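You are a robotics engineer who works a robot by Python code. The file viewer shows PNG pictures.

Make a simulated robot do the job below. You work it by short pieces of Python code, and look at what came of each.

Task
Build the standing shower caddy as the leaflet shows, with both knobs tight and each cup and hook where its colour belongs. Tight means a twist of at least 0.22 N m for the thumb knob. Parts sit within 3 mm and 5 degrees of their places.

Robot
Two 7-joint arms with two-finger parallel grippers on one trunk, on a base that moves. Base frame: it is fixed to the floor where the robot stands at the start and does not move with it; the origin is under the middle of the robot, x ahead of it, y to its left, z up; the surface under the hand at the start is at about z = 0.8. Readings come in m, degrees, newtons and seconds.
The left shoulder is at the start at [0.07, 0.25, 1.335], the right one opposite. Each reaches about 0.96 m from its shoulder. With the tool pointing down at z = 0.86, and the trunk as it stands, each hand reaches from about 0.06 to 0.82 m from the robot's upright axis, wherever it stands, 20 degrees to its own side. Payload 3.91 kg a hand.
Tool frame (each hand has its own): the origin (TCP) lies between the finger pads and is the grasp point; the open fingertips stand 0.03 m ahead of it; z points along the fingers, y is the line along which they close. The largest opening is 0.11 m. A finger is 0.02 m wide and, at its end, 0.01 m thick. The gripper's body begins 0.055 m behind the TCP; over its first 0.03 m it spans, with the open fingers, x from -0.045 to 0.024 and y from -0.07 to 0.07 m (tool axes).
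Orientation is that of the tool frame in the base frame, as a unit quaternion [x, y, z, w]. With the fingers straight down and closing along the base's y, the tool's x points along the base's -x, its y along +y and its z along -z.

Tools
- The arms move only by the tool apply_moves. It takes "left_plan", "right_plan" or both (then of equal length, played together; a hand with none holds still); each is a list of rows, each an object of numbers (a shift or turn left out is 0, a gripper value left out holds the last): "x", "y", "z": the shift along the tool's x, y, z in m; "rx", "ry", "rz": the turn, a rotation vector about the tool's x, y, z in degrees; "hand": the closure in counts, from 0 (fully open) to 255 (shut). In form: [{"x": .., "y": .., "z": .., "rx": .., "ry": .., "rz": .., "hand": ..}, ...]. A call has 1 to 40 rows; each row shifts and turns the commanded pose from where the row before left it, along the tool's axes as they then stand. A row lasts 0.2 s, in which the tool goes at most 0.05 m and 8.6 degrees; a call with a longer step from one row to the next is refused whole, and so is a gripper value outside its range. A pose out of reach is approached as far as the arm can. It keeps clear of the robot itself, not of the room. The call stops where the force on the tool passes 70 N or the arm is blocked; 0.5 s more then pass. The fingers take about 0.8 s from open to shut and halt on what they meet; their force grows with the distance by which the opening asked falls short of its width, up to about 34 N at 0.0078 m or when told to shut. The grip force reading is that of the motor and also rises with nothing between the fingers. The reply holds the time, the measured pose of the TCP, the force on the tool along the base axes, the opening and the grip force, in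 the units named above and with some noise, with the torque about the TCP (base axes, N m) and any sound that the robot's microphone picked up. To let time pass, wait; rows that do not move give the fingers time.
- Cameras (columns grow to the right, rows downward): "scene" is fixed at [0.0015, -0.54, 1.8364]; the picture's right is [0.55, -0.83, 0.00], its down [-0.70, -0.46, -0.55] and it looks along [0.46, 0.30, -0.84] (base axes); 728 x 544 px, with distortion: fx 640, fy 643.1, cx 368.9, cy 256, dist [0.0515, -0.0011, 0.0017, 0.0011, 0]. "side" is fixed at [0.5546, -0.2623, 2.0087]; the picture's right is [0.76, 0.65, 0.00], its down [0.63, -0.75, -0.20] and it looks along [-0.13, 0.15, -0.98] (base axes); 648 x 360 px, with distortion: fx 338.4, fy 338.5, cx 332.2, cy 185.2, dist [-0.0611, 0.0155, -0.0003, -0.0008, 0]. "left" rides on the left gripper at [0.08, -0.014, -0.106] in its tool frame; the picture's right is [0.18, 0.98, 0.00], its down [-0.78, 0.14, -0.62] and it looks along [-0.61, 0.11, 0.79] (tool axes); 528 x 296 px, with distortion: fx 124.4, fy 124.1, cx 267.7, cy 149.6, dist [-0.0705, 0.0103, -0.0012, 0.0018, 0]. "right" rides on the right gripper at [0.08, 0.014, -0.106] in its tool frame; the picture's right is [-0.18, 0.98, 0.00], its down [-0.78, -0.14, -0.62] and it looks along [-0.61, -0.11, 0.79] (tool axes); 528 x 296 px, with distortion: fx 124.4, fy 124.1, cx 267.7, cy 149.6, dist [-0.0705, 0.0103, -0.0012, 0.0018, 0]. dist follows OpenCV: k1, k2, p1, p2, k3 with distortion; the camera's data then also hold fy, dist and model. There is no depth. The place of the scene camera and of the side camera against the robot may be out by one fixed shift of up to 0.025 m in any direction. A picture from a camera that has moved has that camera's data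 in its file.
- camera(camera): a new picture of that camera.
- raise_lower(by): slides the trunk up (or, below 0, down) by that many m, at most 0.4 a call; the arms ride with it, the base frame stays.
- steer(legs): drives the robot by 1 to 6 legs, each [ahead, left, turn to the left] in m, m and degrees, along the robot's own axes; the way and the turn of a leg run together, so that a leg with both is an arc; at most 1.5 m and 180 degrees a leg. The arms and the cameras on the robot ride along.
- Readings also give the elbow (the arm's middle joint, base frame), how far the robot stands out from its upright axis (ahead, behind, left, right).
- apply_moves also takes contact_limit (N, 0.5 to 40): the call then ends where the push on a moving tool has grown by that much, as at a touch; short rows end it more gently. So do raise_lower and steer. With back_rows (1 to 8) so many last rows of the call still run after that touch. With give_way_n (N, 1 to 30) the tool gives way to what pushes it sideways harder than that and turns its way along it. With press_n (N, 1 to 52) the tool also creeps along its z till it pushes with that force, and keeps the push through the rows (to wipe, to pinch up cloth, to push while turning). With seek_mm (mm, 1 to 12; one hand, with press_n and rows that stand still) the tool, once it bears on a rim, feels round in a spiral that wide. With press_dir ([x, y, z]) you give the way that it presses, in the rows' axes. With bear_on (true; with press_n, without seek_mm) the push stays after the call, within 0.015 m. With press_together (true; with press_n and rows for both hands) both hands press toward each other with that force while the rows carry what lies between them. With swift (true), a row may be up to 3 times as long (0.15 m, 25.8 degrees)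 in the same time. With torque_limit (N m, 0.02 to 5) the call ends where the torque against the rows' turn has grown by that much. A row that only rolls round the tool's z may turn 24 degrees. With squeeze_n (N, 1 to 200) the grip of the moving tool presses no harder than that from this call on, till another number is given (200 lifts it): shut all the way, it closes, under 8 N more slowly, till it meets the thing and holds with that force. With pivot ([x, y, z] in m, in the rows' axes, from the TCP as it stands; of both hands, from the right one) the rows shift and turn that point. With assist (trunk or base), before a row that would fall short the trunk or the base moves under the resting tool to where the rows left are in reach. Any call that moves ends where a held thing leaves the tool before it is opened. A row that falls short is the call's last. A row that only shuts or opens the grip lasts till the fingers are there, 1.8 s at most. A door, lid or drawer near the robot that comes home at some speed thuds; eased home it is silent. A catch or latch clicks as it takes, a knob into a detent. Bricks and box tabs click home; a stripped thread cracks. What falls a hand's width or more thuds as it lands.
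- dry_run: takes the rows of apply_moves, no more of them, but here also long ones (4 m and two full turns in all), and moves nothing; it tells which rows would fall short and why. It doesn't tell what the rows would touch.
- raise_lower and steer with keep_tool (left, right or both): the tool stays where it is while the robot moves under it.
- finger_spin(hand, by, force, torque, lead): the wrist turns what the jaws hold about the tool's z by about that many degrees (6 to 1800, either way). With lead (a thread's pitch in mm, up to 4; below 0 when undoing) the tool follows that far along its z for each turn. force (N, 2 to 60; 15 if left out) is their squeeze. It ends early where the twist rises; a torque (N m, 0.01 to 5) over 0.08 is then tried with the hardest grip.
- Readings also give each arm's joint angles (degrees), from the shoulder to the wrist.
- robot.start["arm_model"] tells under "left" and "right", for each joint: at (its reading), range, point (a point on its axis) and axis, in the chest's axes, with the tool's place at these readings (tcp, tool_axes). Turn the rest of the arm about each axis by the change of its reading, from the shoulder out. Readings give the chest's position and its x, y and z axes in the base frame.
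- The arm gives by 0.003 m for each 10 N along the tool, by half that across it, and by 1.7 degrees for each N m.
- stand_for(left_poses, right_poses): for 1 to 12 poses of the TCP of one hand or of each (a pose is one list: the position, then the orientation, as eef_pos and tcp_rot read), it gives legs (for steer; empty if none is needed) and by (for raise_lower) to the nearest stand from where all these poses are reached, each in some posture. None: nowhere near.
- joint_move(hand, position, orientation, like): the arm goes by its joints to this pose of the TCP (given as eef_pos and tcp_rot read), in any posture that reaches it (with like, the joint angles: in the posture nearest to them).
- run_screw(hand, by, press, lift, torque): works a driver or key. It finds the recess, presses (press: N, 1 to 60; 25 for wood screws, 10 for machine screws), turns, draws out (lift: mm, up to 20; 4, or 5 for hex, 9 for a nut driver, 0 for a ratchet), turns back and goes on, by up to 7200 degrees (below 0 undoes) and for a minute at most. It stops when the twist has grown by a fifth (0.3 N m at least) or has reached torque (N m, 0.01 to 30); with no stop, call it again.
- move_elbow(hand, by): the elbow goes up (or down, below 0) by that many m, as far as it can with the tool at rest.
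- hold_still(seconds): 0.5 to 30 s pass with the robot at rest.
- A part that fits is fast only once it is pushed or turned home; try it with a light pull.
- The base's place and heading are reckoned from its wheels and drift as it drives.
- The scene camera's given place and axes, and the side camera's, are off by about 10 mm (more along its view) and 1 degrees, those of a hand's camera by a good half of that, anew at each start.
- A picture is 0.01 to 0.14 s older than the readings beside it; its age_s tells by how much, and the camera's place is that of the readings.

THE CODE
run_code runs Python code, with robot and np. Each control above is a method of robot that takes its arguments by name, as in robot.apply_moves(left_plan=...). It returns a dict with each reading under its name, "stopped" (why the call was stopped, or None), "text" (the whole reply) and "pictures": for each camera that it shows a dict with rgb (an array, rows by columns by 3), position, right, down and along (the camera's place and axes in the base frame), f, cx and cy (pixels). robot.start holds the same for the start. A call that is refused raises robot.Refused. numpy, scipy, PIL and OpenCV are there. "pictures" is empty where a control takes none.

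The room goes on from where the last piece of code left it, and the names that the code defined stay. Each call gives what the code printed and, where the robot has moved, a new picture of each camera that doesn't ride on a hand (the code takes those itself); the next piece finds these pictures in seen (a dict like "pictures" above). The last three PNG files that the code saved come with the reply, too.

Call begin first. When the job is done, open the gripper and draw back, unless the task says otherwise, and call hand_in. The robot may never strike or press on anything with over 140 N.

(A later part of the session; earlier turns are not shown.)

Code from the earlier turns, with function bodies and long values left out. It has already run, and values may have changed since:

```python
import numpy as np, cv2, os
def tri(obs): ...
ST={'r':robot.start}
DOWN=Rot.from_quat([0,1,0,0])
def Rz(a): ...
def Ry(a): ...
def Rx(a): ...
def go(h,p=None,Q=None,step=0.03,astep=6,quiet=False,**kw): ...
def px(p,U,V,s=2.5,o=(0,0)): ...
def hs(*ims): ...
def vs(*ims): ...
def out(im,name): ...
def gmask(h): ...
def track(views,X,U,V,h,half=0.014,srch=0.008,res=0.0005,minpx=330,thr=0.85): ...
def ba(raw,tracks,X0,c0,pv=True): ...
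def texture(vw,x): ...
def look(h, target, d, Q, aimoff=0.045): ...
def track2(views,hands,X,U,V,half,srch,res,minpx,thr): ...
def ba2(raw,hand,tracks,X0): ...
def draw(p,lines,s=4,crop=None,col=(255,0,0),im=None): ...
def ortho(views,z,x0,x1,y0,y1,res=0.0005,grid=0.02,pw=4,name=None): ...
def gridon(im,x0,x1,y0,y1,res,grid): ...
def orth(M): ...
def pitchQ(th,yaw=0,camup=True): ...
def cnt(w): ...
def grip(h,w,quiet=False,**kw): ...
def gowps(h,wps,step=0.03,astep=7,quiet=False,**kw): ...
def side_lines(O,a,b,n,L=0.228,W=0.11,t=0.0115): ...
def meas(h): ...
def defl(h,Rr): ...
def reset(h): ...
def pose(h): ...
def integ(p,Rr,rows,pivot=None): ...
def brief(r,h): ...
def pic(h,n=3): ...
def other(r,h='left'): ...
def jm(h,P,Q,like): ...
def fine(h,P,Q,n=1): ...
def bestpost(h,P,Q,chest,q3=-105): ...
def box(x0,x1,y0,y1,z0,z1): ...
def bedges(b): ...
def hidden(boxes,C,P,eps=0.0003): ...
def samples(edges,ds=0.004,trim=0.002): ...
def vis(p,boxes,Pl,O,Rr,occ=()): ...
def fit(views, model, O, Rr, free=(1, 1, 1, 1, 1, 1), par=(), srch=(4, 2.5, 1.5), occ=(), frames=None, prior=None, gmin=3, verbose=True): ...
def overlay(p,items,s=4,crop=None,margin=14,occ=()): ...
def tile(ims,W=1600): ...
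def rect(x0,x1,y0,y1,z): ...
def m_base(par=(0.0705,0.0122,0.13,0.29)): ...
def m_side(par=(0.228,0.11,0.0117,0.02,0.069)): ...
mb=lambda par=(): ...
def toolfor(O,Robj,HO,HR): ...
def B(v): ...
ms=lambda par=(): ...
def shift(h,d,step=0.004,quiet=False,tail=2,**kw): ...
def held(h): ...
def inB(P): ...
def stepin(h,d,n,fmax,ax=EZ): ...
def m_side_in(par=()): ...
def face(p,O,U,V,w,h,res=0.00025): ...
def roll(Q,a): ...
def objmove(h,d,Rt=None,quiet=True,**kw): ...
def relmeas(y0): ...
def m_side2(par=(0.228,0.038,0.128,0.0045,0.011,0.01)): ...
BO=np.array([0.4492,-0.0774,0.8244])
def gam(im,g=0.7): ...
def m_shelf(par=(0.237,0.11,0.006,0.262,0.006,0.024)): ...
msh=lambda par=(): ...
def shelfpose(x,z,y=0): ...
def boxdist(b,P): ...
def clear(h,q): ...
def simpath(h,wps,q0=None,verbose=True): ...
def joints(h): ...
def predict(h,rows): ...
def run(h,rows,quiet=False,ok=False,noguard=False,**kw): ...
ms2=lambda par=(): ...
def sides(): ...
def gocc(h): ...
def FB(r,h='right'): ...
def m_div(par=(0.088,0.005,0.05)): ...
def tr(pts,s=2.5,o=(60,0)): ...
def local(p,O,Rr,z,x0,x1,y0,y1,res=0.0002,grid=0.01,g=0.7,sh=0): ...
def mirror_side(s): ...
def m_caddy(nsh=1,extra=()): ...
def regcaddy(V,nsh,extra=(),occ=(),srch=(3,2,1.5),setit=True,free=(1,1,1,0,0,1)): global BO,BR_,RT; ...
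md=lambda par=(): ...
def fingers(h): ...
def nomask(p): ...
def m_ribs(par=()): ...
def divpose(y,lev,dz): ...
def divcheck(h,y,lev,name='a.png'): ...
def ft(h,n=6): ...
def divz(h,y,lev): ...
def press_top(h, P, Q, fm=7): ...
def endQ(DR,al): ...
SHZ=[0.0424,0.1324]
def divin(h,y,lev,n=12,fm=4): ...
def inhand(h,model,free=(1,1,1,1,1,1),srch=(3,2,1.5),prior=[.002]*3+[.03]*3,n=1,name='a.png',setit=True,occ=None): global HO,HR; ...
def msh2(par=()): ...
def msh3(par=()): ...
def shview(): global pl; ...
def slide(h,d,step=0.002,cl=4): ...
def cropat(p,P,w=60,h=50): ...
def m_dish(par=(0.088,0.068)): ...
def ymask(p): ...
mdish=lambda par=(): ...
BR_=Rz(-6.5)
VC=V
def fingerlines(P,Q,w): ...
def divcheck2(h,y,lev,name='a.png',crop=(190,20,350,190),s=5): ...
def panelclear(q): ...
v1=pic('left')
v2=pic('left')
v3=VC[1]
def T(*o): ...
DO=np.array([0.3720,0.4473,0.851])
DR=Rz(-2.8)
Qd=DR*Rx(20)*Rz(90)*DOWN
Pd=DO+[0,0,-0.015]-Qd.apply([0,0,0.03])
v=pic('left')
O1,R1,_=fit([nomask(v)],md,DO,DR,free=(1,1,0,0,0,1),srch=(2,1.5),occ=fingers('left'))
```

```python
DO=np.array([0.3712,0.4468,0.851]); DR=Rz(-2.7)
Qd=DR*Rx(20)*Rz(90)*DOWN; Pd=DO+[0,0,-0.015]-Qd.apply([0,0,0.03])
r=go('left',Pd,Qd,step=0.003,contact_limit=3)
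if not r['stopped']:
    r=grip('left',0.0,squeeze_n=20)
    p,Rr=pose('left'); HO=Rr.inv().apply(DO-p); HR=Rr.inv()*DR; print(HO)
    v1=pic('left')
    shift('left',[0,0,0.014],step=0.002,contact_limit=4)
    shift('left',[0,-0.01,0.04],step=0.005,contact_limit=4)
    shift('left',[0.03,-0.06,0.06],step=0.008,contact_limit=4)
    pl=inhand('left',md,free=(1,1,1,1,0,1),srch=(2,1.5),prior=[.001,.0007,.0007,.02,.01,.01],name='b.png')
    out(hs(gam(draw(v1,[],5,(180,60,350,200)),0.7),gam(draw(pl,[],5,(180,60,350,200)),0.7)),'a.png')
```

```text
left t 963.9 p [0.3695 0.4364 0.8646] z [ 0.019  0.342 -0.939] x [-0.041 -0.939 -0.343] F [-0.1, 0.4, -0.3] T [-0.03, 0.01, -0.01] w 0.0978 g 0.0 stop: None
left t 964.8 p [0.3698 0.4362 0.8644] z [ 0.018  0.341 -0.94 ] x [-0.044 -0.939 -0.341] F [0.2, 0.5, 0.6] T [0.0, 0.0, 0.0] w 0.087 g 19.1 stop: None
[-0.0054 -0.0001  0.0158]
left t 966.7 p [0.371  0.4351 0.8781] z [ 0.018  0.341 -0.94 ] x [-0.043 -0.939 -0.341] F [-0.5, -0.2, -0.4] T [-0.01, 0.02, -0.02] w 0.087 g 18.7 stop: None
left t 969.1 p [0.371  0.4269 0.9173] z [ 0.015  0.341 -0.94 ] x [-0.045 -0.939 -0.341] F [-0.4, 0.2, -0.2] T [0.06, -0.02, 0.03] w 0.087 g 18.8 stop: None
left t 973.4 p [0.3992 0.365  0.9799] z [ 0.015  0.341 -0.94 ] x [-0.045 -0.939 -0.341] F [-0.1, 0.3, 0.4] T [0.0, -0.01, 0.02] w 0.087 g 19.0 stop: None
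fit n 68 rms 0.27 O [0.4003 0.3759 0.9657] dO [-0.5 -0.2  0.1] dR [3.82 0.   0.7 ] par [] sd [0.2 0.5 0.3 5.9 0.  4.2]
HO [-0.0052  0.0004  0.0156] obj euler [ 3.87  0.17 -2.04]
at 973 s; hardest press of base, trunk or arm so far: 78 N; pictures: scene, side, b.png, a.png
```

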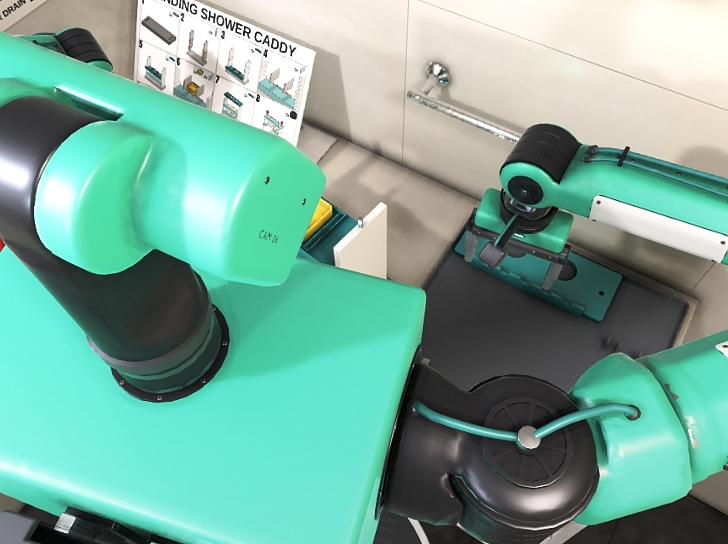

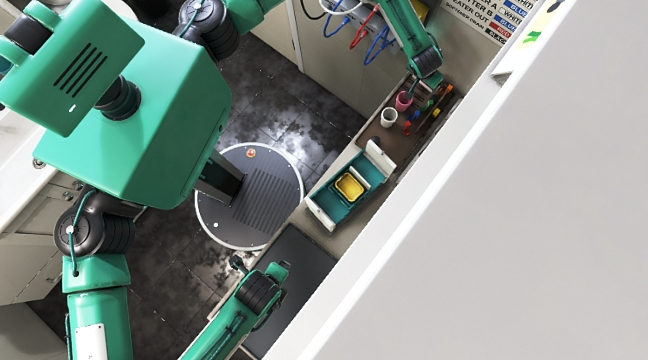

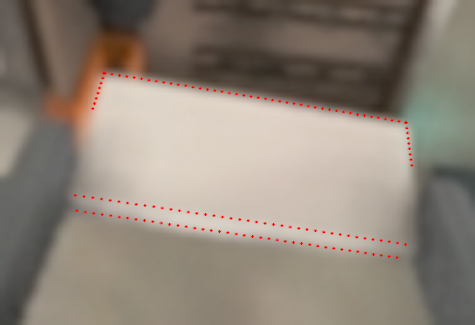

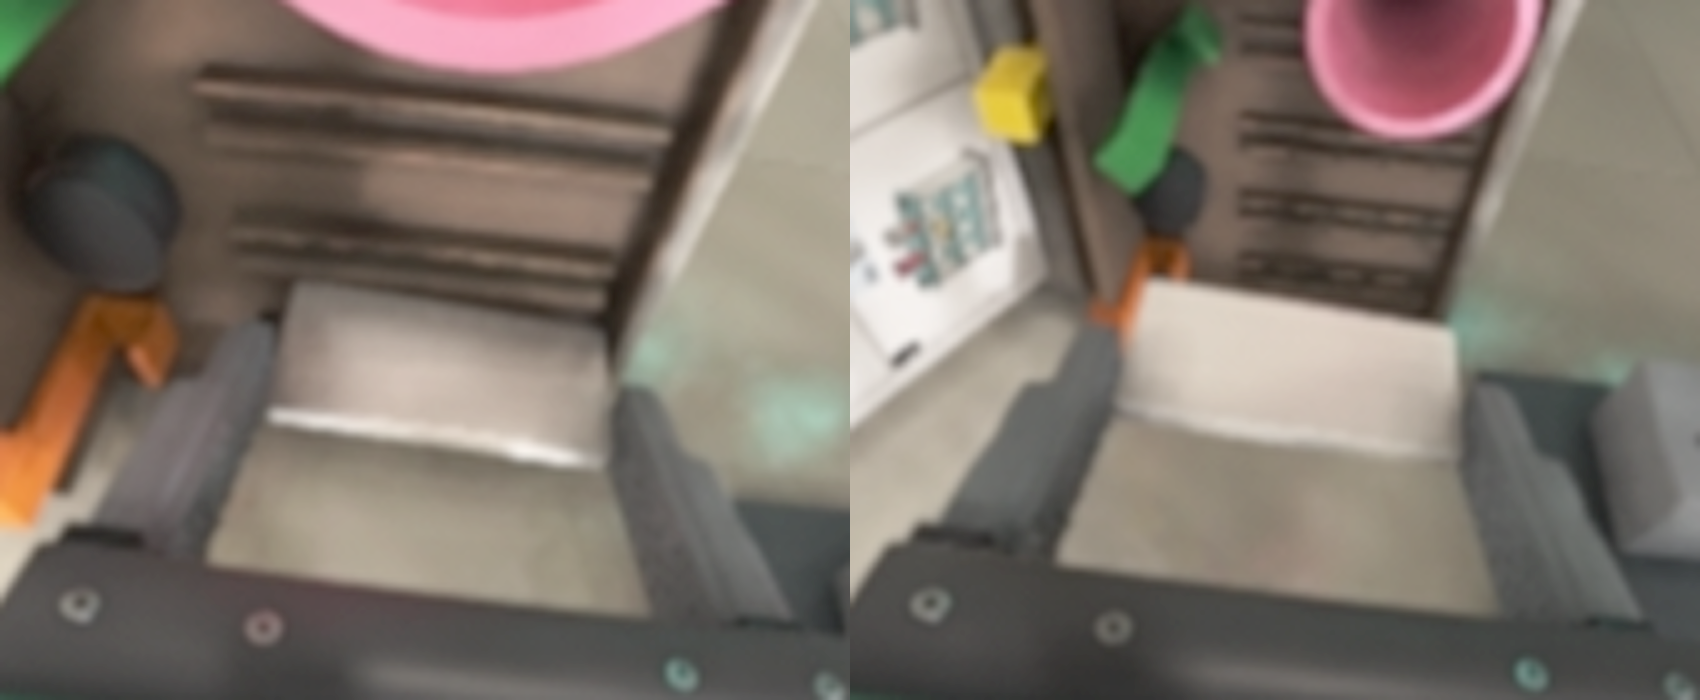

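```python
Rd=BR_*Rz(180)
P,Q=divpose(-0.042,1,0.045); print(P,Q.as_matrix().round(3))
p0,Q0=pose('left')
W=[([0.44,0.27,1.08],Rz(-30)*Q0),([0.45,0.15,1.17],Rz(-100)*Q0),([P[0],P[1],1.175],Q),([P[0],P[1],1.11],Q)]
simpath('left',W+[(P,Q),(P-[0,0,0.045],Q)])
gowps('left',W,step=0.02,astep=5,quiet=True)
go('left',P,Q,step=0.008,contact_limit=4); print(fine('left',P,Q))
HO_,HR_=HO,HR
pl=inhand('left',md,free=(1,1,1,1,0,1),srch=(2.5,1.5),prior=[.001,.0007,.0007,.05,.01,.01],name='b.png',setit=False)
e,pl=divcheck2('left',-0.042,1,crop=(180,60,350,200))
```

```text
[ 0.4462 -0.1087  1.0592] [[ 0.118  0.992 -0.04 ]
 [ 0.953 -0.125 -0.275]
 [-0.278 -0.005 -0.961]]
[ 103.   65. -119.  106.   70.  -70.   86.] elbow [0.07 0.33 1.37] wrist [0.4  0.22 1.26] m 25 e 0.0 clear 0.169 None
[ 111.   66. -114.  115.   90.  -64.   18.] elbow [0.06 0.33 1.39] wrist [0.39 0.16 1.35] m 28 e 0.0 clear 0.164 None
[ 105.   37. -104.  115.  110.  -68.  -42.] elbow [0.24 0.24 1.42] wrist [ 0.45 -0.06  1.36] m 26 e 0.0 clear 0.154 0.259
[ 100.   36. -108.  114.  103.  -63.  -42.] elbow [0.25 0.24 1.39] wrist [ 0.45 -0.06  1.29] m 29 e 0.0 clear 0.133 0.22
[  95.   35. -111.  113.   98.  -59.  -42.] elbow [0.26 0.24 1.36] wrist [ 0.45 -0.06  1.24] m 30 e 0.0 clear 0.098 0.197
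[  91.   34. -114.  111.   94.  -56.  -42.] elbow [0.27 0.23 1.34] wrist [ 0.45 -0.06  1.2 ] m 31 e 0.0 clear 0.077 0.185
left t 987.6 p [ 0.4462 -0.1097  1.0583] z [-0.041 -0.274 -0.961] x [ 0.121  0.953 -0.277] F [0.7, 0.6, 0.5] T [-0.06, 0.01, -0.01] w 0.087 g 19.0 stop: None
(array([-0.1, -0.3, -0.3]), array([ 0.15,  0.11, -0.09]))
fit n 70 rms 0.15 O [ 0.4455 -0.1193  1.0466] dO [ 0.2 -1.1  1.2] dR [ 3.15  0.   -0.51] par [] sd [0.2 0.4 0.3 5.6 0.  3.5]
HO [-0.0052  0.0004  0.0156] obj euler [ -3.26  -0.5  172.92]
fit n 106 rms 0.22 O [ 0.45   -0.0748  0.8243] dO [-0.2  1.4  0. ] dR [0. 0. 0.] par [] sd [0.1 0.5 0.  0.  0.  0.9]
caddy [ 0.45   -0.0748  0.8243] -6.5
bottom centre rel. groove mm [ 0.2 -1.6 44.7] rot [ -0.14  -0.12 179.91]
at 988 s; hardest press of base, trunk or arm so far: 78 N; pictures: scene, side, b.png, a.png
```

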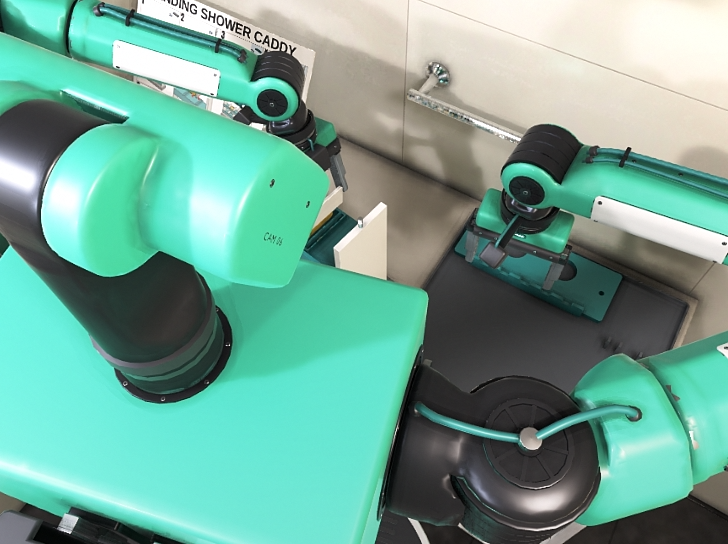

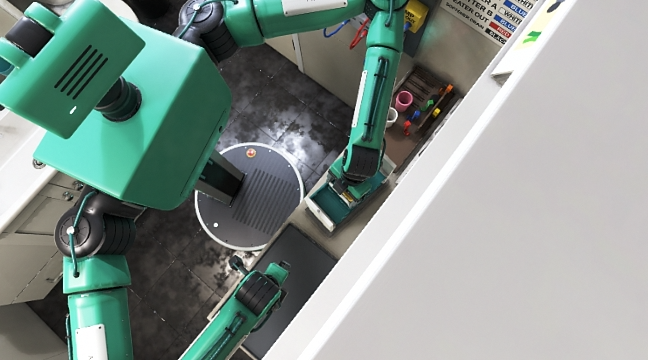

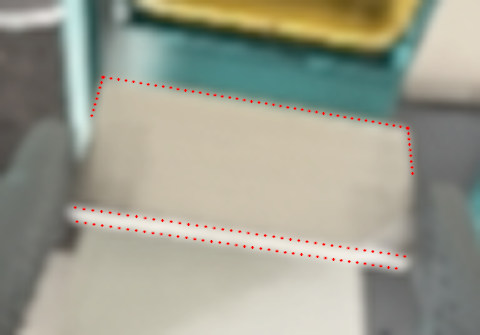

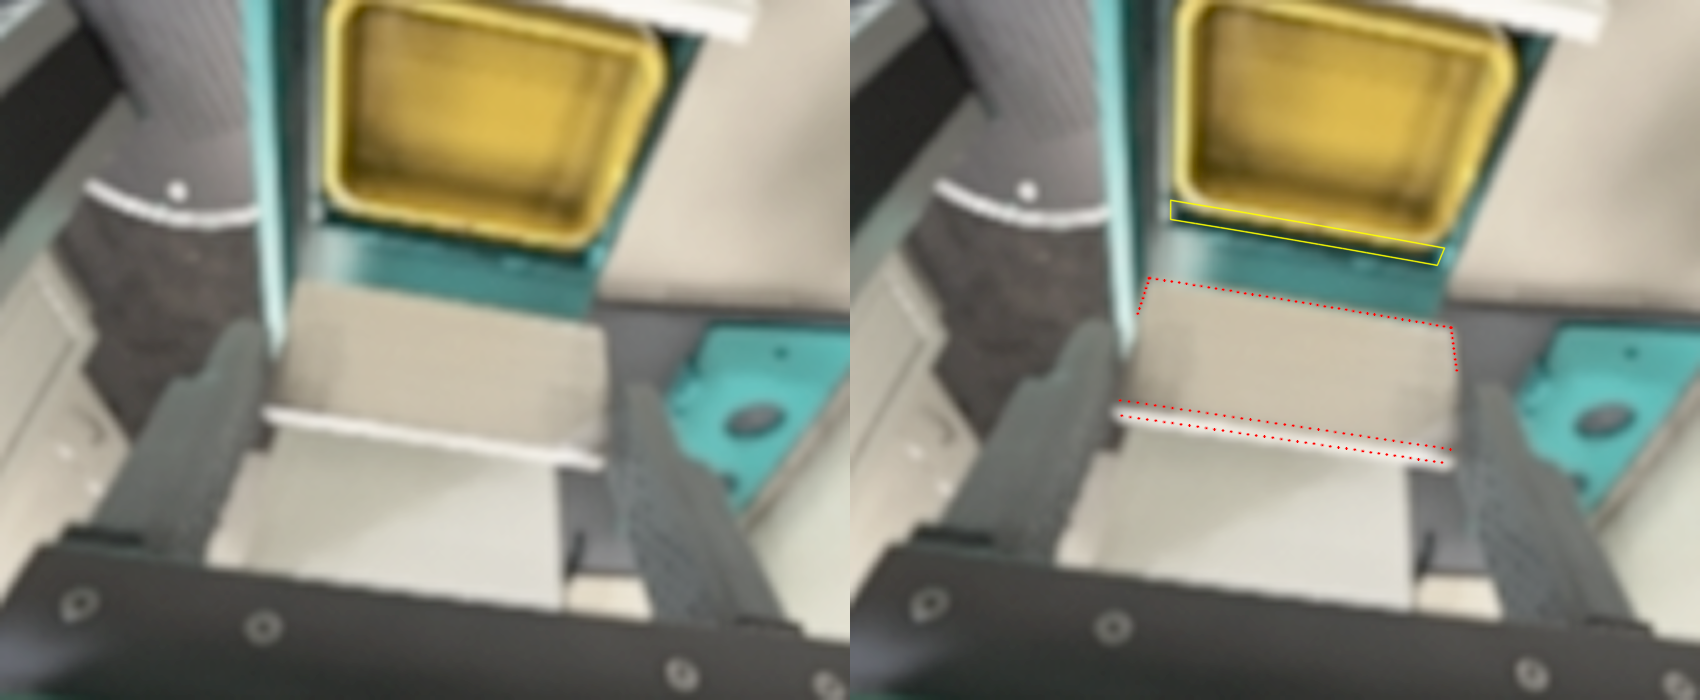

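```python
pl=inhand('left',md,free=(1,1,1,1,0,1),srch=(2.5,1.5),prior=[.001,.001,.0003,.05,.01,.01],name='b.png',setit=True)
P,Q=divpose(-0.042,1,0.045); fine('left',P,Q)
P,Q=divpose(-0.042,1,0.018)
r=go('left',P,Q,step=0.003,contact_limit=3); print(fine('left',P,Q))
e,pl=divcheck2('left',-0.042,1,crop=(200,70,330,180),s=6)
```

```text
fit n 71 rms 0.18 O [ 0.4455 -0.1203  1.0458] dO [ 0.2 -2.1  0.5] dR [ 3.66  0.   -0.56] par [] sd [0.2 0.3 0.2 5.1 0.  3.6]
HO [-0.0073  0.0009  0.0157] obj euler [ -3.77  -0.56 172.88]
left t 991.9 p [ 0.4471 -0.1058  1.0308] z [-0.036 -0.336 -0.941] x [ 0.11   0.935 -0.338] F [-0.1, 0.3, -0.7] T [-0.01, -0.01, -0.02] w 0.087 g 18.8 stop: None
(array([-0. ,  0.2,  0. ]), array([-0.2 ,  0.38,  0.09]))
fit n 95 rms 0.2 O [ 0.4505 -0.0777  0.8243] dO [ 0.3 -1.5  0. ] dR [0.   0.   0.08] par [] sd [0.1 0.5 0.  0.  0.  0.8]
caddy [ 0.4505 -0.0777  0.8243] -6.42
bottom centre rel. groove mm [-0.9  1.4 18.1] rot [   0.24   -0.36 -179.99]
at 992 s; hardest press of base, trunk or arm so far: 78 N; pictures: scene, side, b.png, a.png
```

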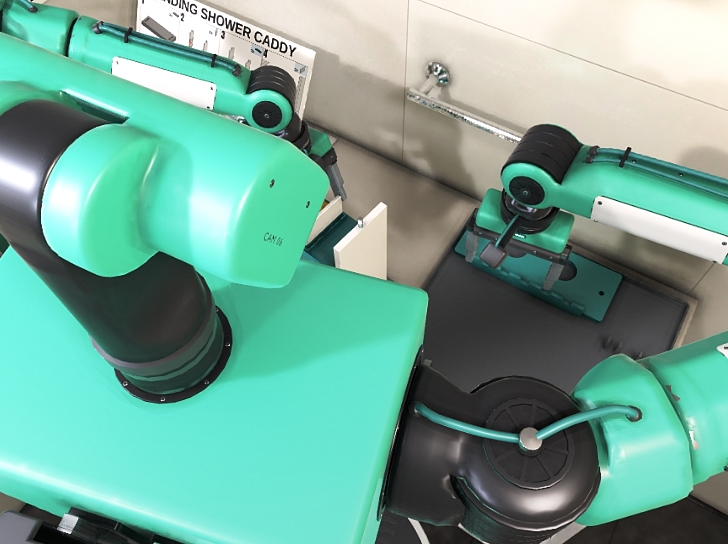

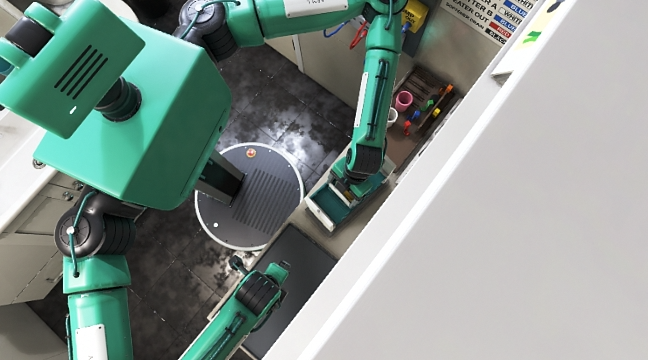

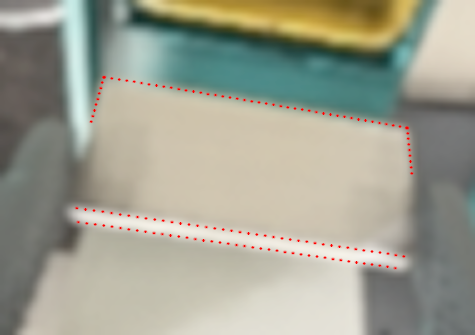

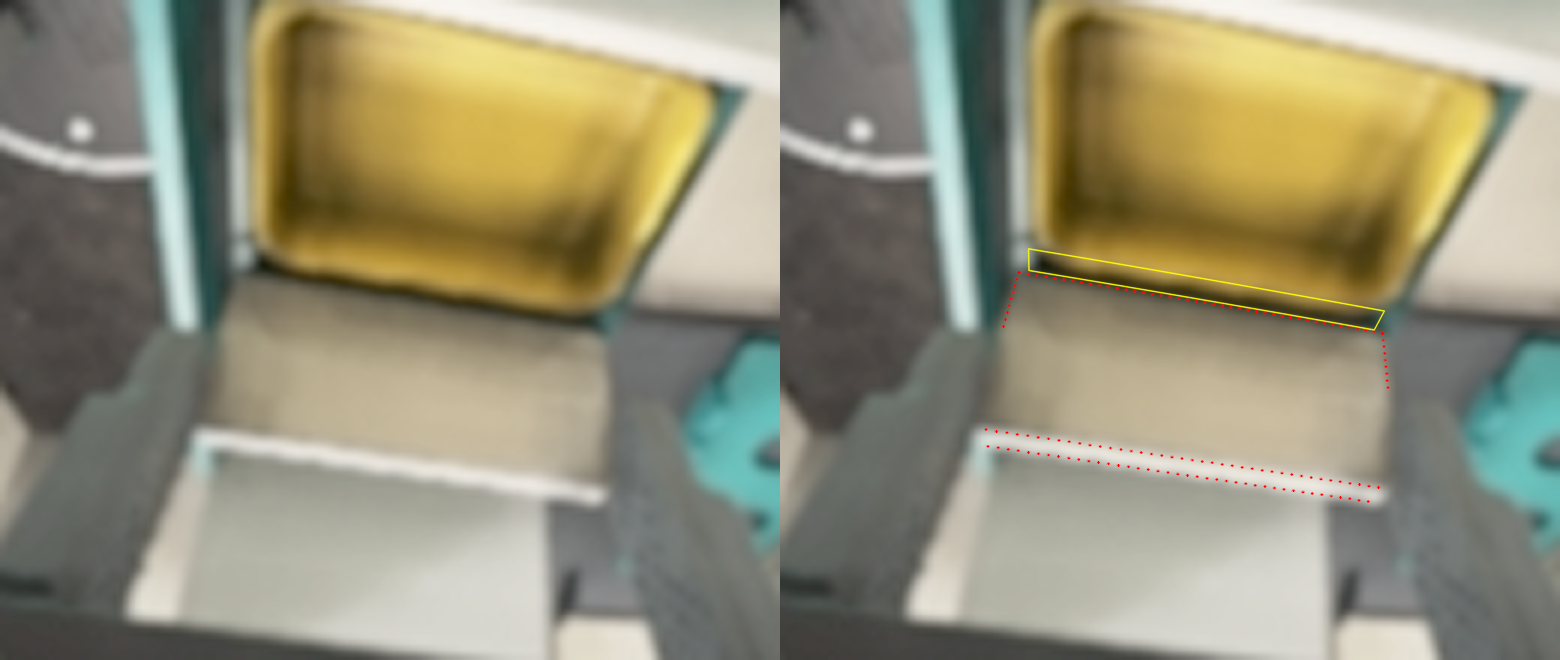

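```python
P,Q=toolfor(B([0.0005,-0.0424,SHZ[1]+0.044+0.0105]),Rd,HO,HR)
r=go('left',P,Q,step=0.002,contact_limit=3,quiet=True); print(r['stopped'],fine('left',P,Q))
divin('left',-0.042,1,n=14,fm=3)
e,pl=divcheck2('left',-0.042,1,crop=(200,70,330,180),s=6)
```

```text
None (array([0.1, 0.1, 0.1]), array([0.03, 0.06, 0.06]))
[ 0.3 -0.9  9.3] F [-0.8  0.5  0. ] T [-0.01 -0.05 -0.01] []
[0.7 0.2 8.2] F [0.2 0.2 0.3] T [ 0.01 -0.01  0.  ] []
[1.5 0.4 8.1] F [-0.3 -0.1  0.1] T [ 0.02 -0.04  0.  ] []
[1.4 0.5 6.6] F [-0.3 -0.2  0.1] T [-0.02  0.05  0.  ] []
[2.5 0.4 6.1] F [-0.5 -0.1  0.3] T [0.01 0.   0.01] []
[1.6 1.1 5. ] F [ 1.3  0.  -0.6] T [-0.01  0.04 -0.01] []
[1.5 0.3 4.9] F [-0.  -0.6 -0.1] T [ 0.   -0.01 -0.02] []
[1.4 0.6 3. ] F [-0.7 -0.1 -0.3] T [-0.05 -0.02 -0.01] []
[0.9 0.4 2.6] F [ 0.2 -0.7 -0.7] T [-0.02  0.01 -0.06] []
[0.8 0.1 2.2] F [0.2 0.4 1.1] T [-0.01  0.04 -0.01] []
[1.1 0.1 1.5] F [-0.5  0.5  1.8] T [-0.02  0.14 -0.02] []
[1.1 0.3 1.4] F [-0.3 -0.3  6.9] T [-0.07  0.25  0.01] []
fit n 91 rms 0.19 O [ 0.4507 -0.0762  0.8243] dO [0.5 0.  0. ] dR [0.   0.   0.05] par [] sd [0.1 0.5 0.  0.  0.  0.7]
caddy [ 0.4507 -0.0762  0.8243] -6.45
bottom centre rel. groove mm [0.4 0.4 1.6] rot [   0.     -0.18 -179.98]
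at 1006 s; hardest press of base, trunk or arm so far: 78 N; pictures: scene, side, a.png
```

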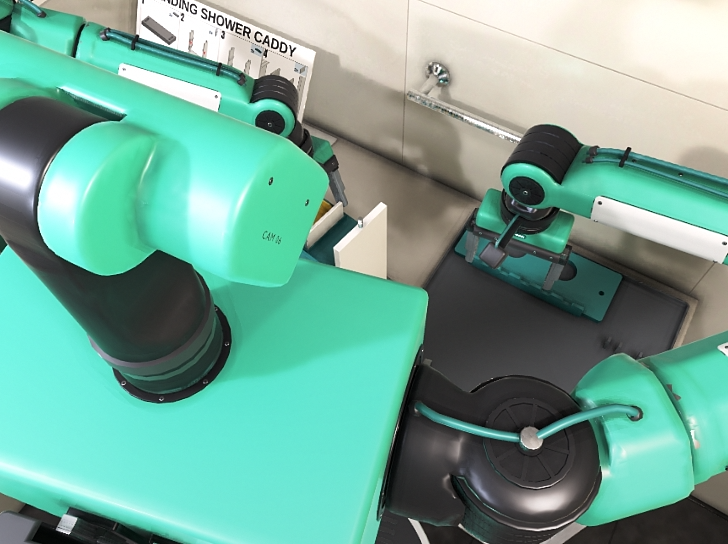

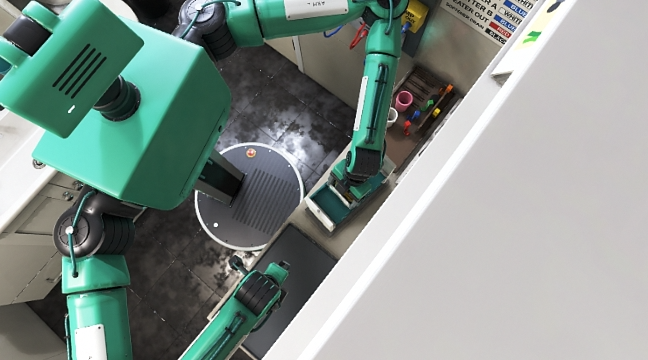

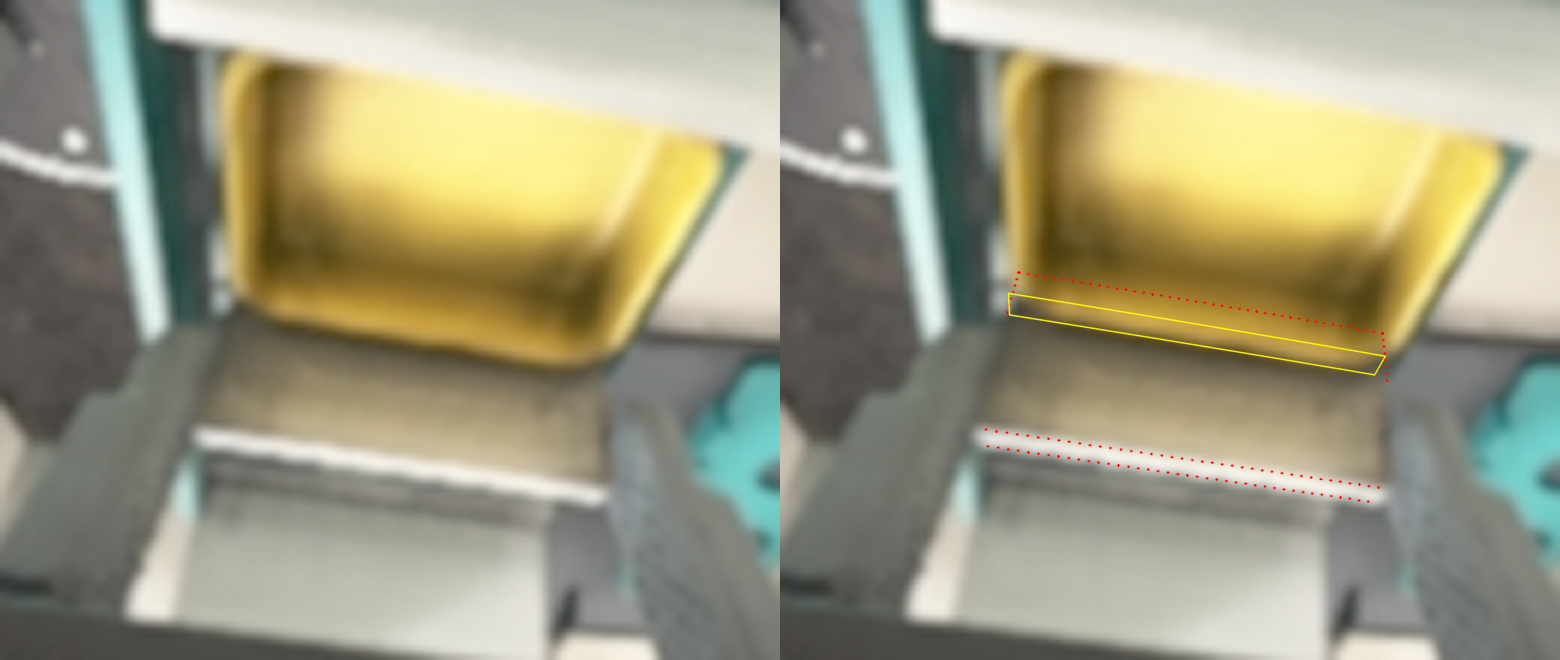

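```python
shift('left',[0,0,0.002],quiet=True)
grip('left',0.096,quiet=True)
shift('left',[0,0,0.045],step=0.005,quiet=True)
Qv=BR_*Rz(-90)*DOWN
go('left',B([0,-0.042,SHZ[1]+0.105]),Qv,step=0.01,quiet=True)
for x in (-0.028,0.028):
    z=press_top('left',B([x,-0.042,SHZ[1]+0.045]),Qv,fm=5); print(x,round((z-BO[2]-SHZ[1])*1000,1))
go('left',B([0.0,-0.035,0.31]),Qv,step=0.015,quiet=True); grip('left',0.1,quiet=True,squeeze_n=20)
v1=nomask(pic('left'))
go('left',B([0.06,0.0,0.31]),BR_*DOWN,step=0.015,quiet=True); v2=nomask(pic('left'))
out(vs(gam(draw(v2,[],7,cropat(v2,B([0,0,0.15]),100,55)),0.8),gam(draw(v1,[],7,(170,0,370,170)),0.8)),'a.png')
VS=[v1,v2]
for y in(0.042,-0.042):
    O1,R1,_=fit(VS,md,B([0,y,SHZ[1]+0.045]),BR_,free=(1,1,1,1,0,1),srch=(2,1.5),prior=[.002]*3+[.05]*3,verbose=False); print(np.round(inB(O1)*1000,1),np.round((BR_.inv()*R1).as_euler('xyz',degrees=True),1))
```

```text
left t 1019.4 p [ 0.417  -0.1151  1.0318] z [ 0.003 -0.    -1.   ] x [0.113 0.994 0.   ] F [0.0, 0.7, 0.1] T [0.04, 0.0, 0.0] w 0.0001 g 19.3 stop: stopped in row 9 (left hand): the force on the tool changed by as much as was asked; the commanded pose now lies on the row's line, as far along as the tool got
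-0.028 44.7
left t 1025.1 p [ 0.4734 -0.122   1.031 ] z [-0.004 -0.001 -1.   ] x [ 0.113  0.994 -0.002] F [-0.7, -0.4, 0.6] T [0.02, -0.02, 0.0] w 0.0001 g 19.3 stop: stopped in row 9 (left hand): the force on the tool changed by as much as was asked; the commanded pose now lies on the row's line, as far along as the tool got
0.028 44.5
[ -0.6  41.8 175.6] [ 0.8  0.1 -0. ]
[ -0.8 -42.4 174.2] [-2.1 -0.2  0.2]
at 1033 s; hardest press of base, trunk or arm so far: 78 N; pictures: scene, side, a.png
```

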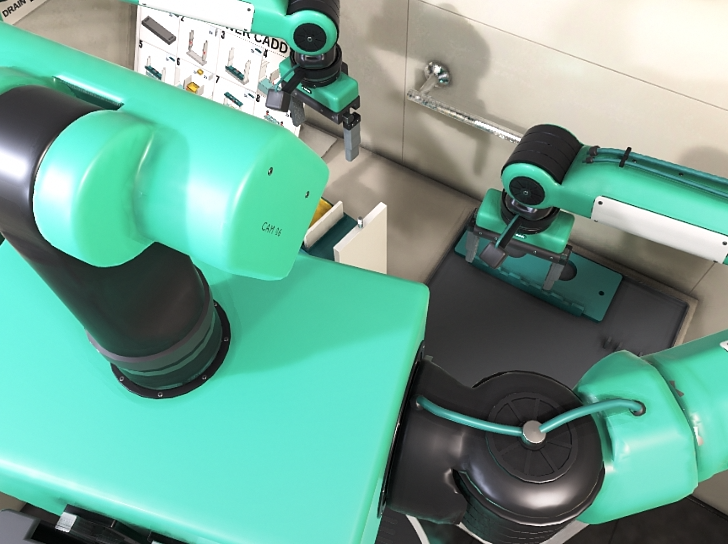

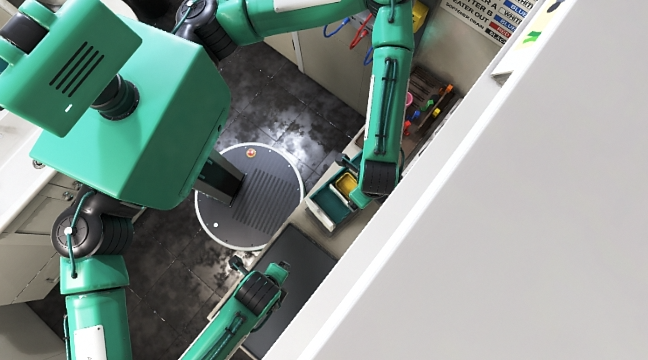

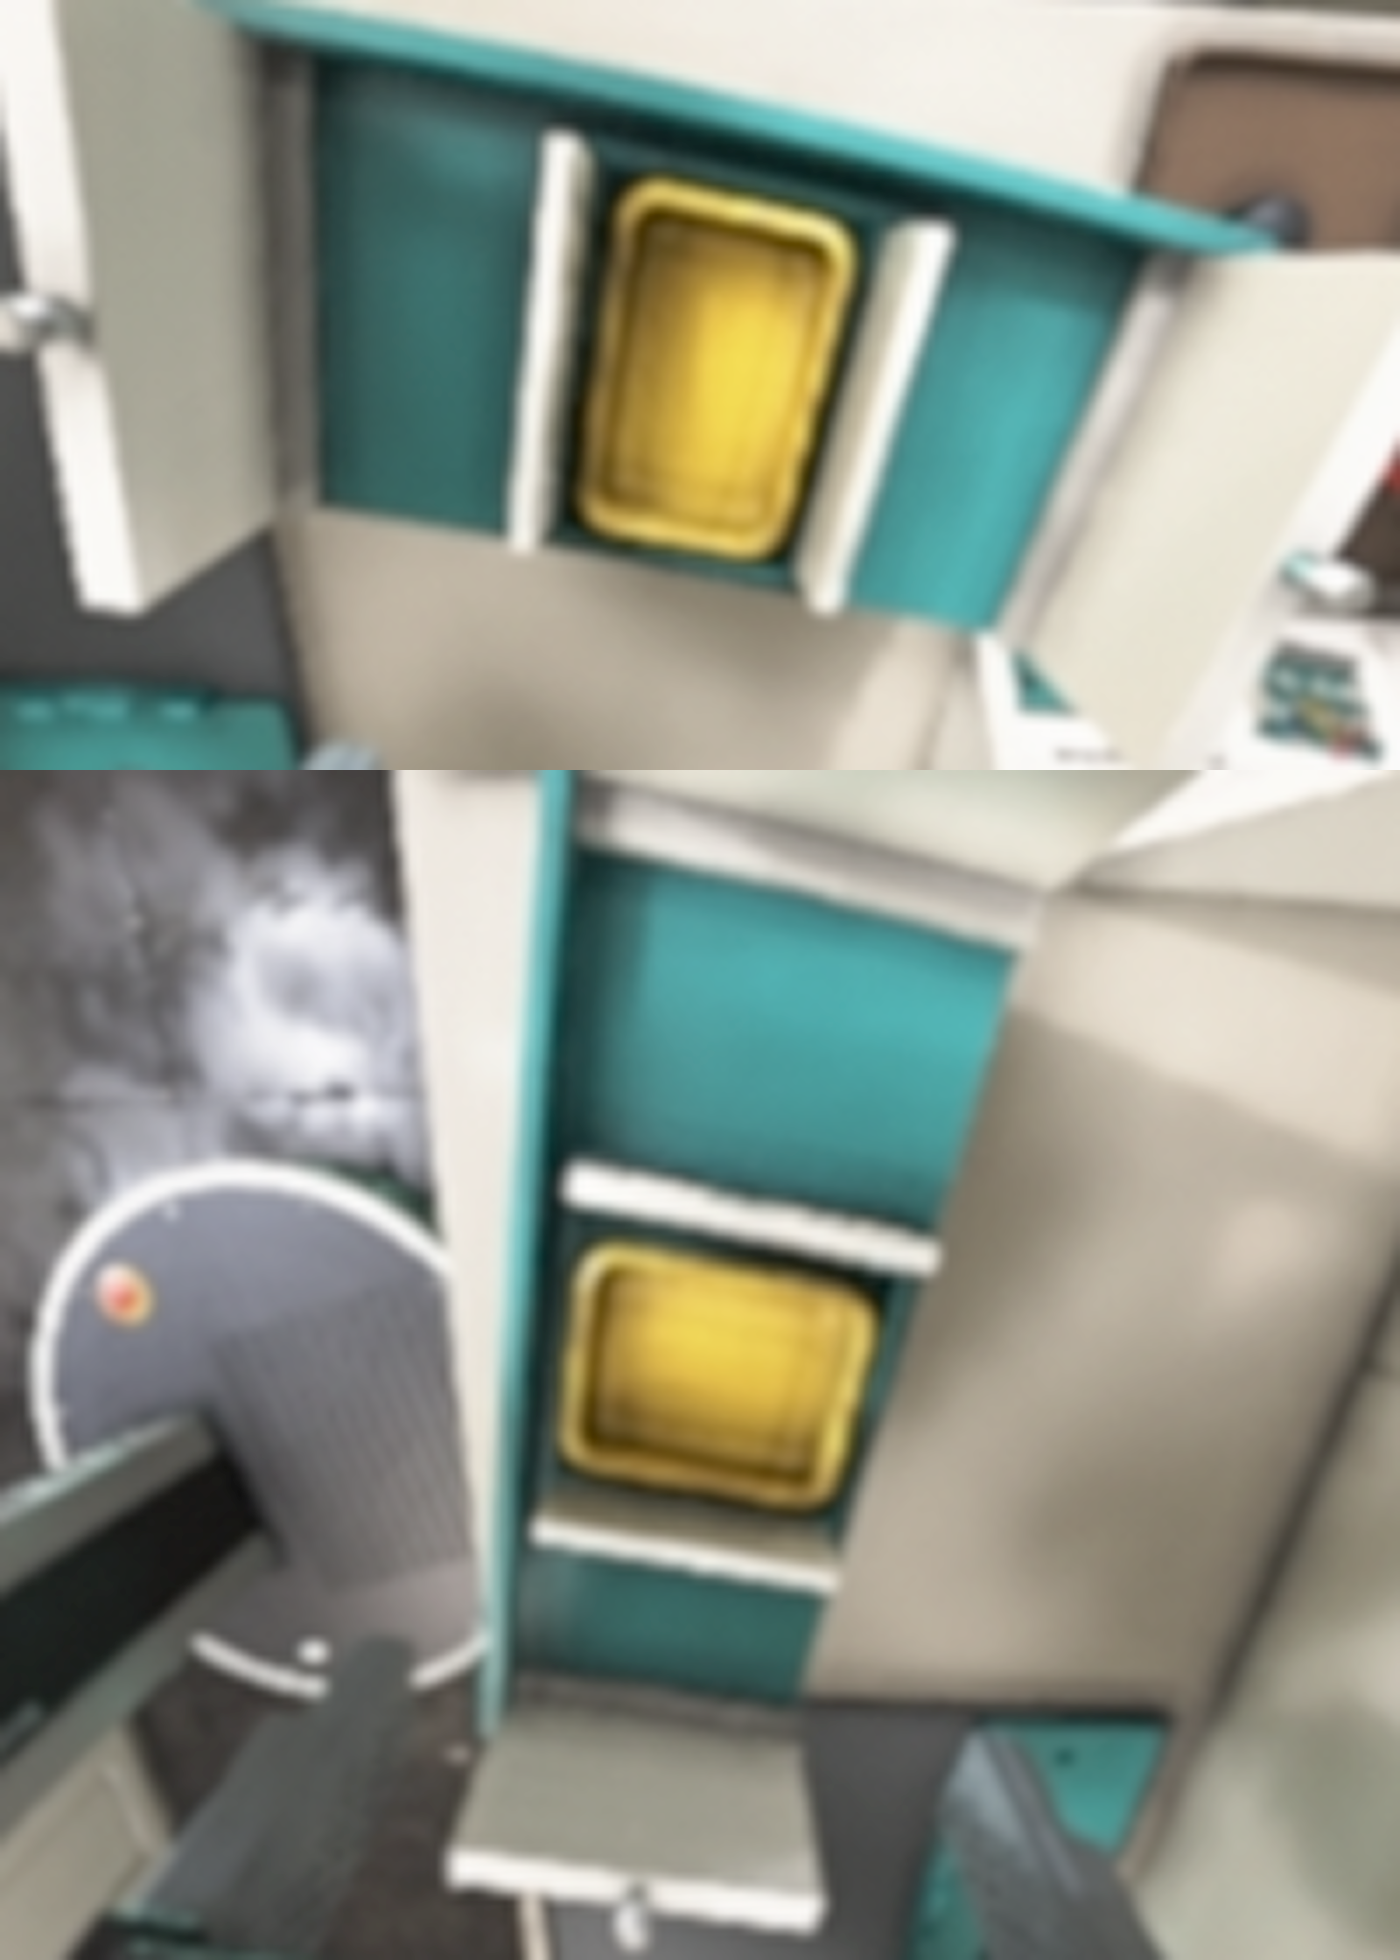

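```python
VT=[]
for P,Q in [(B([0.06,-0.10,0.295]),BR_*DOWN),(B([0.0,-0.15,0.295]),BR_*Rz(-90)*DOWN),(B([0.0,0.07,0.295]),BR_*Rz(-90)*DOWN),(B([0.06,0.135,0.295]),BR_*DOWN)]:
    go('left',P,Q,step=0.02,quiet=True); VT.append(nomask(pic('left')))
joints('left')
ims=[]
for v,s in zip(VT,(-1,-1,1,1)):
    ims.append(vs(*[local(v,B([0,s*0.1245,0]),BR_,z,-0.02,0.02,-0.02,0.02,res=0.0001,grid=0.005,g=1.3) for z in(0.23,0.25)]))
out(hs(*ims),'a.png')
def mtop(par=()):
    b=box(-.055,.055,-.006,.006,-0.09,0); return [b],rect(-.055,.055,-.006,.006,0)
for s,vv in((-1,VT[:2]),(1,VT[2:])):
    O1,R1,_=fit(vv,mtop,B([0,s*0.1245,0.23]),BR_,free=(1,1,1,0,0,1),srch=(2,1.5),prior=[.003,.003,.001,.01,.01,.02]); print(s,np.round(inB(O1)*1000,1),np.round((BR_.inv()*R1).as_euler('xyz',degrees=True),2))
go('left',[0.44,0.22,1.16],Rz(-30)*DOWN,step=0.03,quiet=True)
```

```text
left [104.5, 39.9, -113.7, 99.1, 99.0, -74.3, 31.5] elbow [0.2279, 0.2571, 1.4051] clear (np.float64(0.114), None)
fit n 107 rms 0.28 O [ 0.4364 -0.2     1.0567] dO [ 0.3 -0.1  2.4] dR [ 0.    0.   -0.03] par [] sd [0.2 0.1 0.3 0.  0.  1.5]
-1 [   0.3 -124.5  232.4] [ 0.    0.   -0.03]
fit n 99 rms 0.29 O [0.4623 0.0471 1.0582] dO [-2.  -0.4  3.9] dR [ 0.  0. -0.] par [] sd [0.3 0.1 0.4 0.  0.  1.8]
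1 [ -2.  123.9 233.9] [ 0.  0. -0.]
at 1050 s; hardest press of base, trunk or arm so far: 78 N; pictures: scene, side, a.png
```

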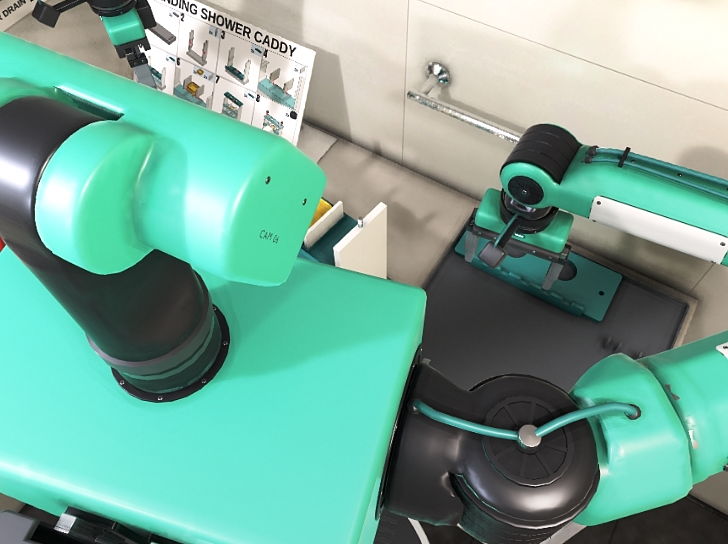

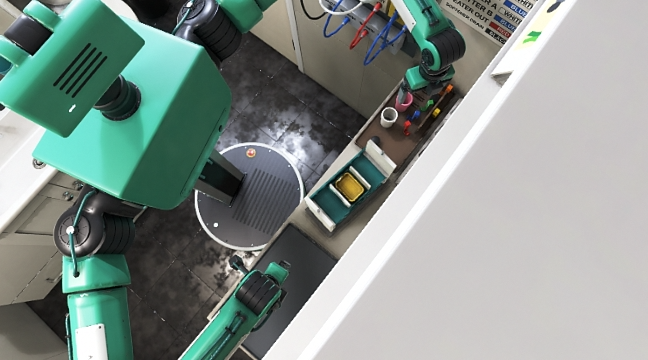

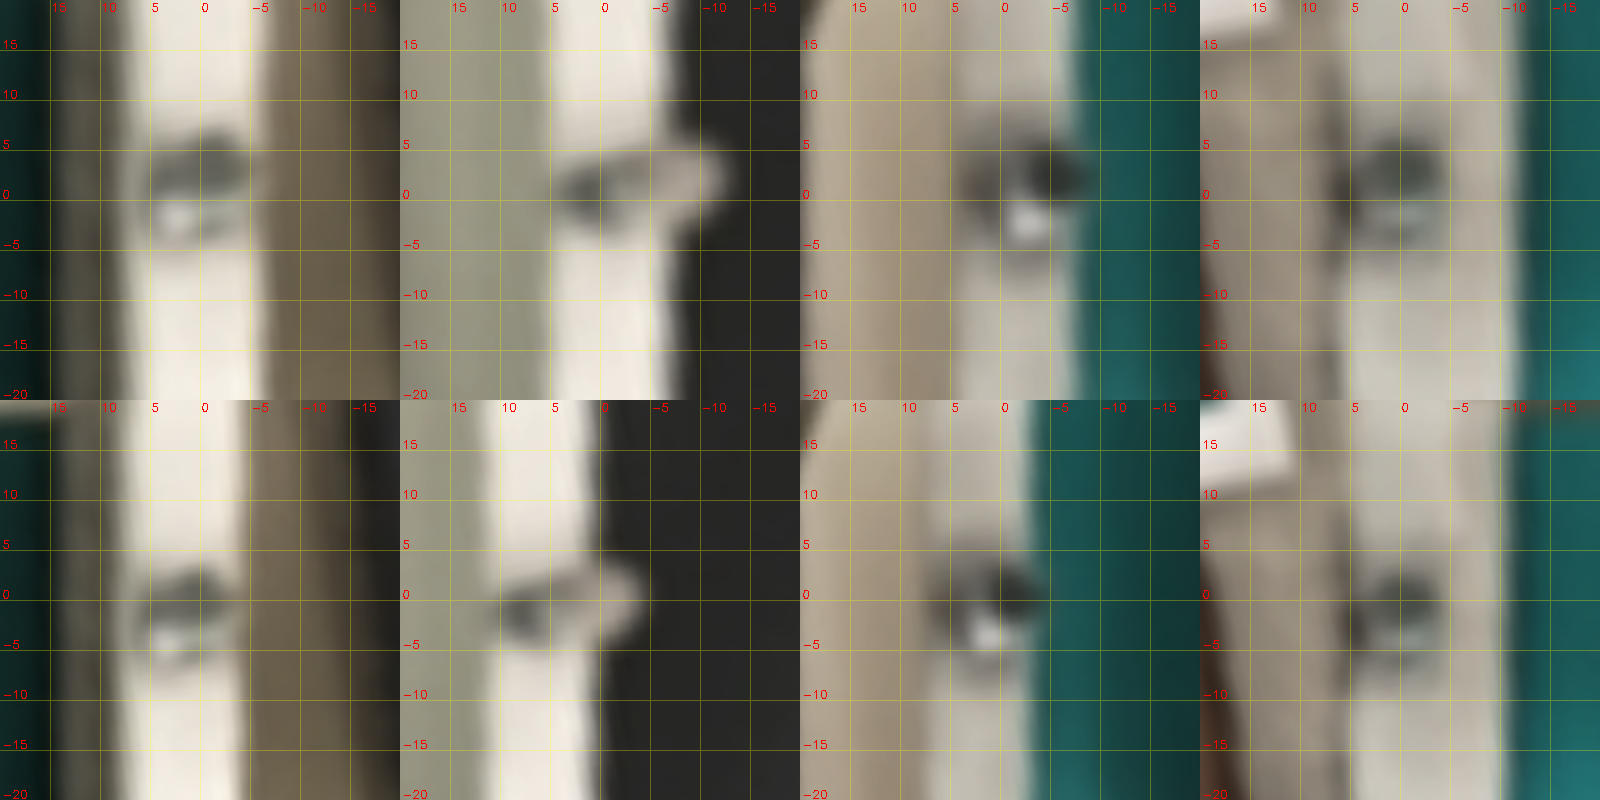

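```python
Wv=[([0.60,-0.43,0.93],Ry(-25)*DOWN),([0.61,-0.36,0.90],Ry(-25)*Rz(-30)*DOWN),([0.61,-0.47,0.90],Ry(-25)*Rz(50)*DOWN),([0.60,-0.40,0.90],Ry(-25)*Rz(90)*DOWN)]
print((Ry(-25)*DOWN).as_matrix().round(2))
simpath('right',Wv)
```

```text
[[-0.91  0.    0.42]
 [ 0.    1.    0.  ]
 [-0.42  0.   -0.91]]
[  74.   53. -109.  115.   39.  -67.   98.] elbow [ 0.48 -0.76  1.26] wrist [ 0.52 -0.43  1.1 ] m 12 e 0.0 clear 0.17 0.082
[  66.   42. -101.  106.   37.  -71.  127.] elbow [ 0.5  -0.7   1.21] wrist [ 0.53 -0.36  1.07] m 30 e 0.0 clear 0.099 0.082
[  82.   53. -125.  112.   37.  -57.   52.] elbow [ 0.49 -0.77  1.29] wrist [ 0.53 -0.47  1.07] m 22 e 0.0 clear 0.11 0.084
[  88.   40. -133.  110.   40.  -57.   24.] elbow [ 0.53 -0.68  1.31] wrist [ 0.52 -0.4   1.07] m 14 e 0.0 clear 0.136 0.085
at 1050 s; hardest press of base, trunk or arm so far: 78 N; pictures: none, as the robot has not moved
```

```python
Wv=[([0.60,-0.43,0.90],Ry(-25)*DOWN),([0.625,-0.44,0.90],Ry(-20)*Rz(90)*DOWN),([0.62,-0.43,0.885],Ry(-22)*Rz(180)*DOWN),([0.625,-0.33,0.90],Ry(-20)*Rz(90)*DOWN)]
simpath('right',Wv)
VP=[]
go('right',[0.54,-0.43,0.95],Ry(-25)*DOWN,step=0.02,quiet=True)
for P,Q in Wv:
    r=go('right',P,Q,step=0.015,astep=6,quiet=True); VP.append(nomask(pic('right')))
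joints('right')
out(vs(*[gam(draw(v,[],3,(0,0,528,200)),0.7) for v in VP[:2]]),'a.png'); out(vs(*[gam(draw(v,[],3,(0,0,528,200)),0.7) for v in VP[2:]]),'b.png')
```

```text
[  71.   51. -110.  112.   36.  -65.   99.] elbow [ 0.48 -0.76  1.24] wrist [ 0.52 -0.43  1.07] m 12 e 0.0 clear 0.165 0.092
[  90.   45. -133.  107.   49.  -51.   12.] elbow [ 0.52 -0.71  1.32] wrist [ 0.56 -0.44  1.08] m 14 e 0.0 clear 0.168 0.059
[ 101.   27. -157.  106.   42.  -37.  -51.] elbow [ 0.55 -0.6   1.39] wrist [ 0.55 -0.43  1.06] m -10 e 0.0 clear 0.17 0.061
[  87.   31. -127.  100.   54.  -56.   16.] elbow [ 0.55 -0.62  1.31] wrist [ 0.56 -0.33  1.08] m -7 e 0.0 clear 0.084 0.059
right [66.8, 38.2, -98.9, 100.9, 45.2, -71.4, 2.4] elbow [0.5093, -0.6763, 1.2063] clear (np.float64(0.081), np.float64(0.062))
at 1067 s; hardest press of base, trunk or arm so far: 78 N; pictures: scene, side, a.png, b.png
```

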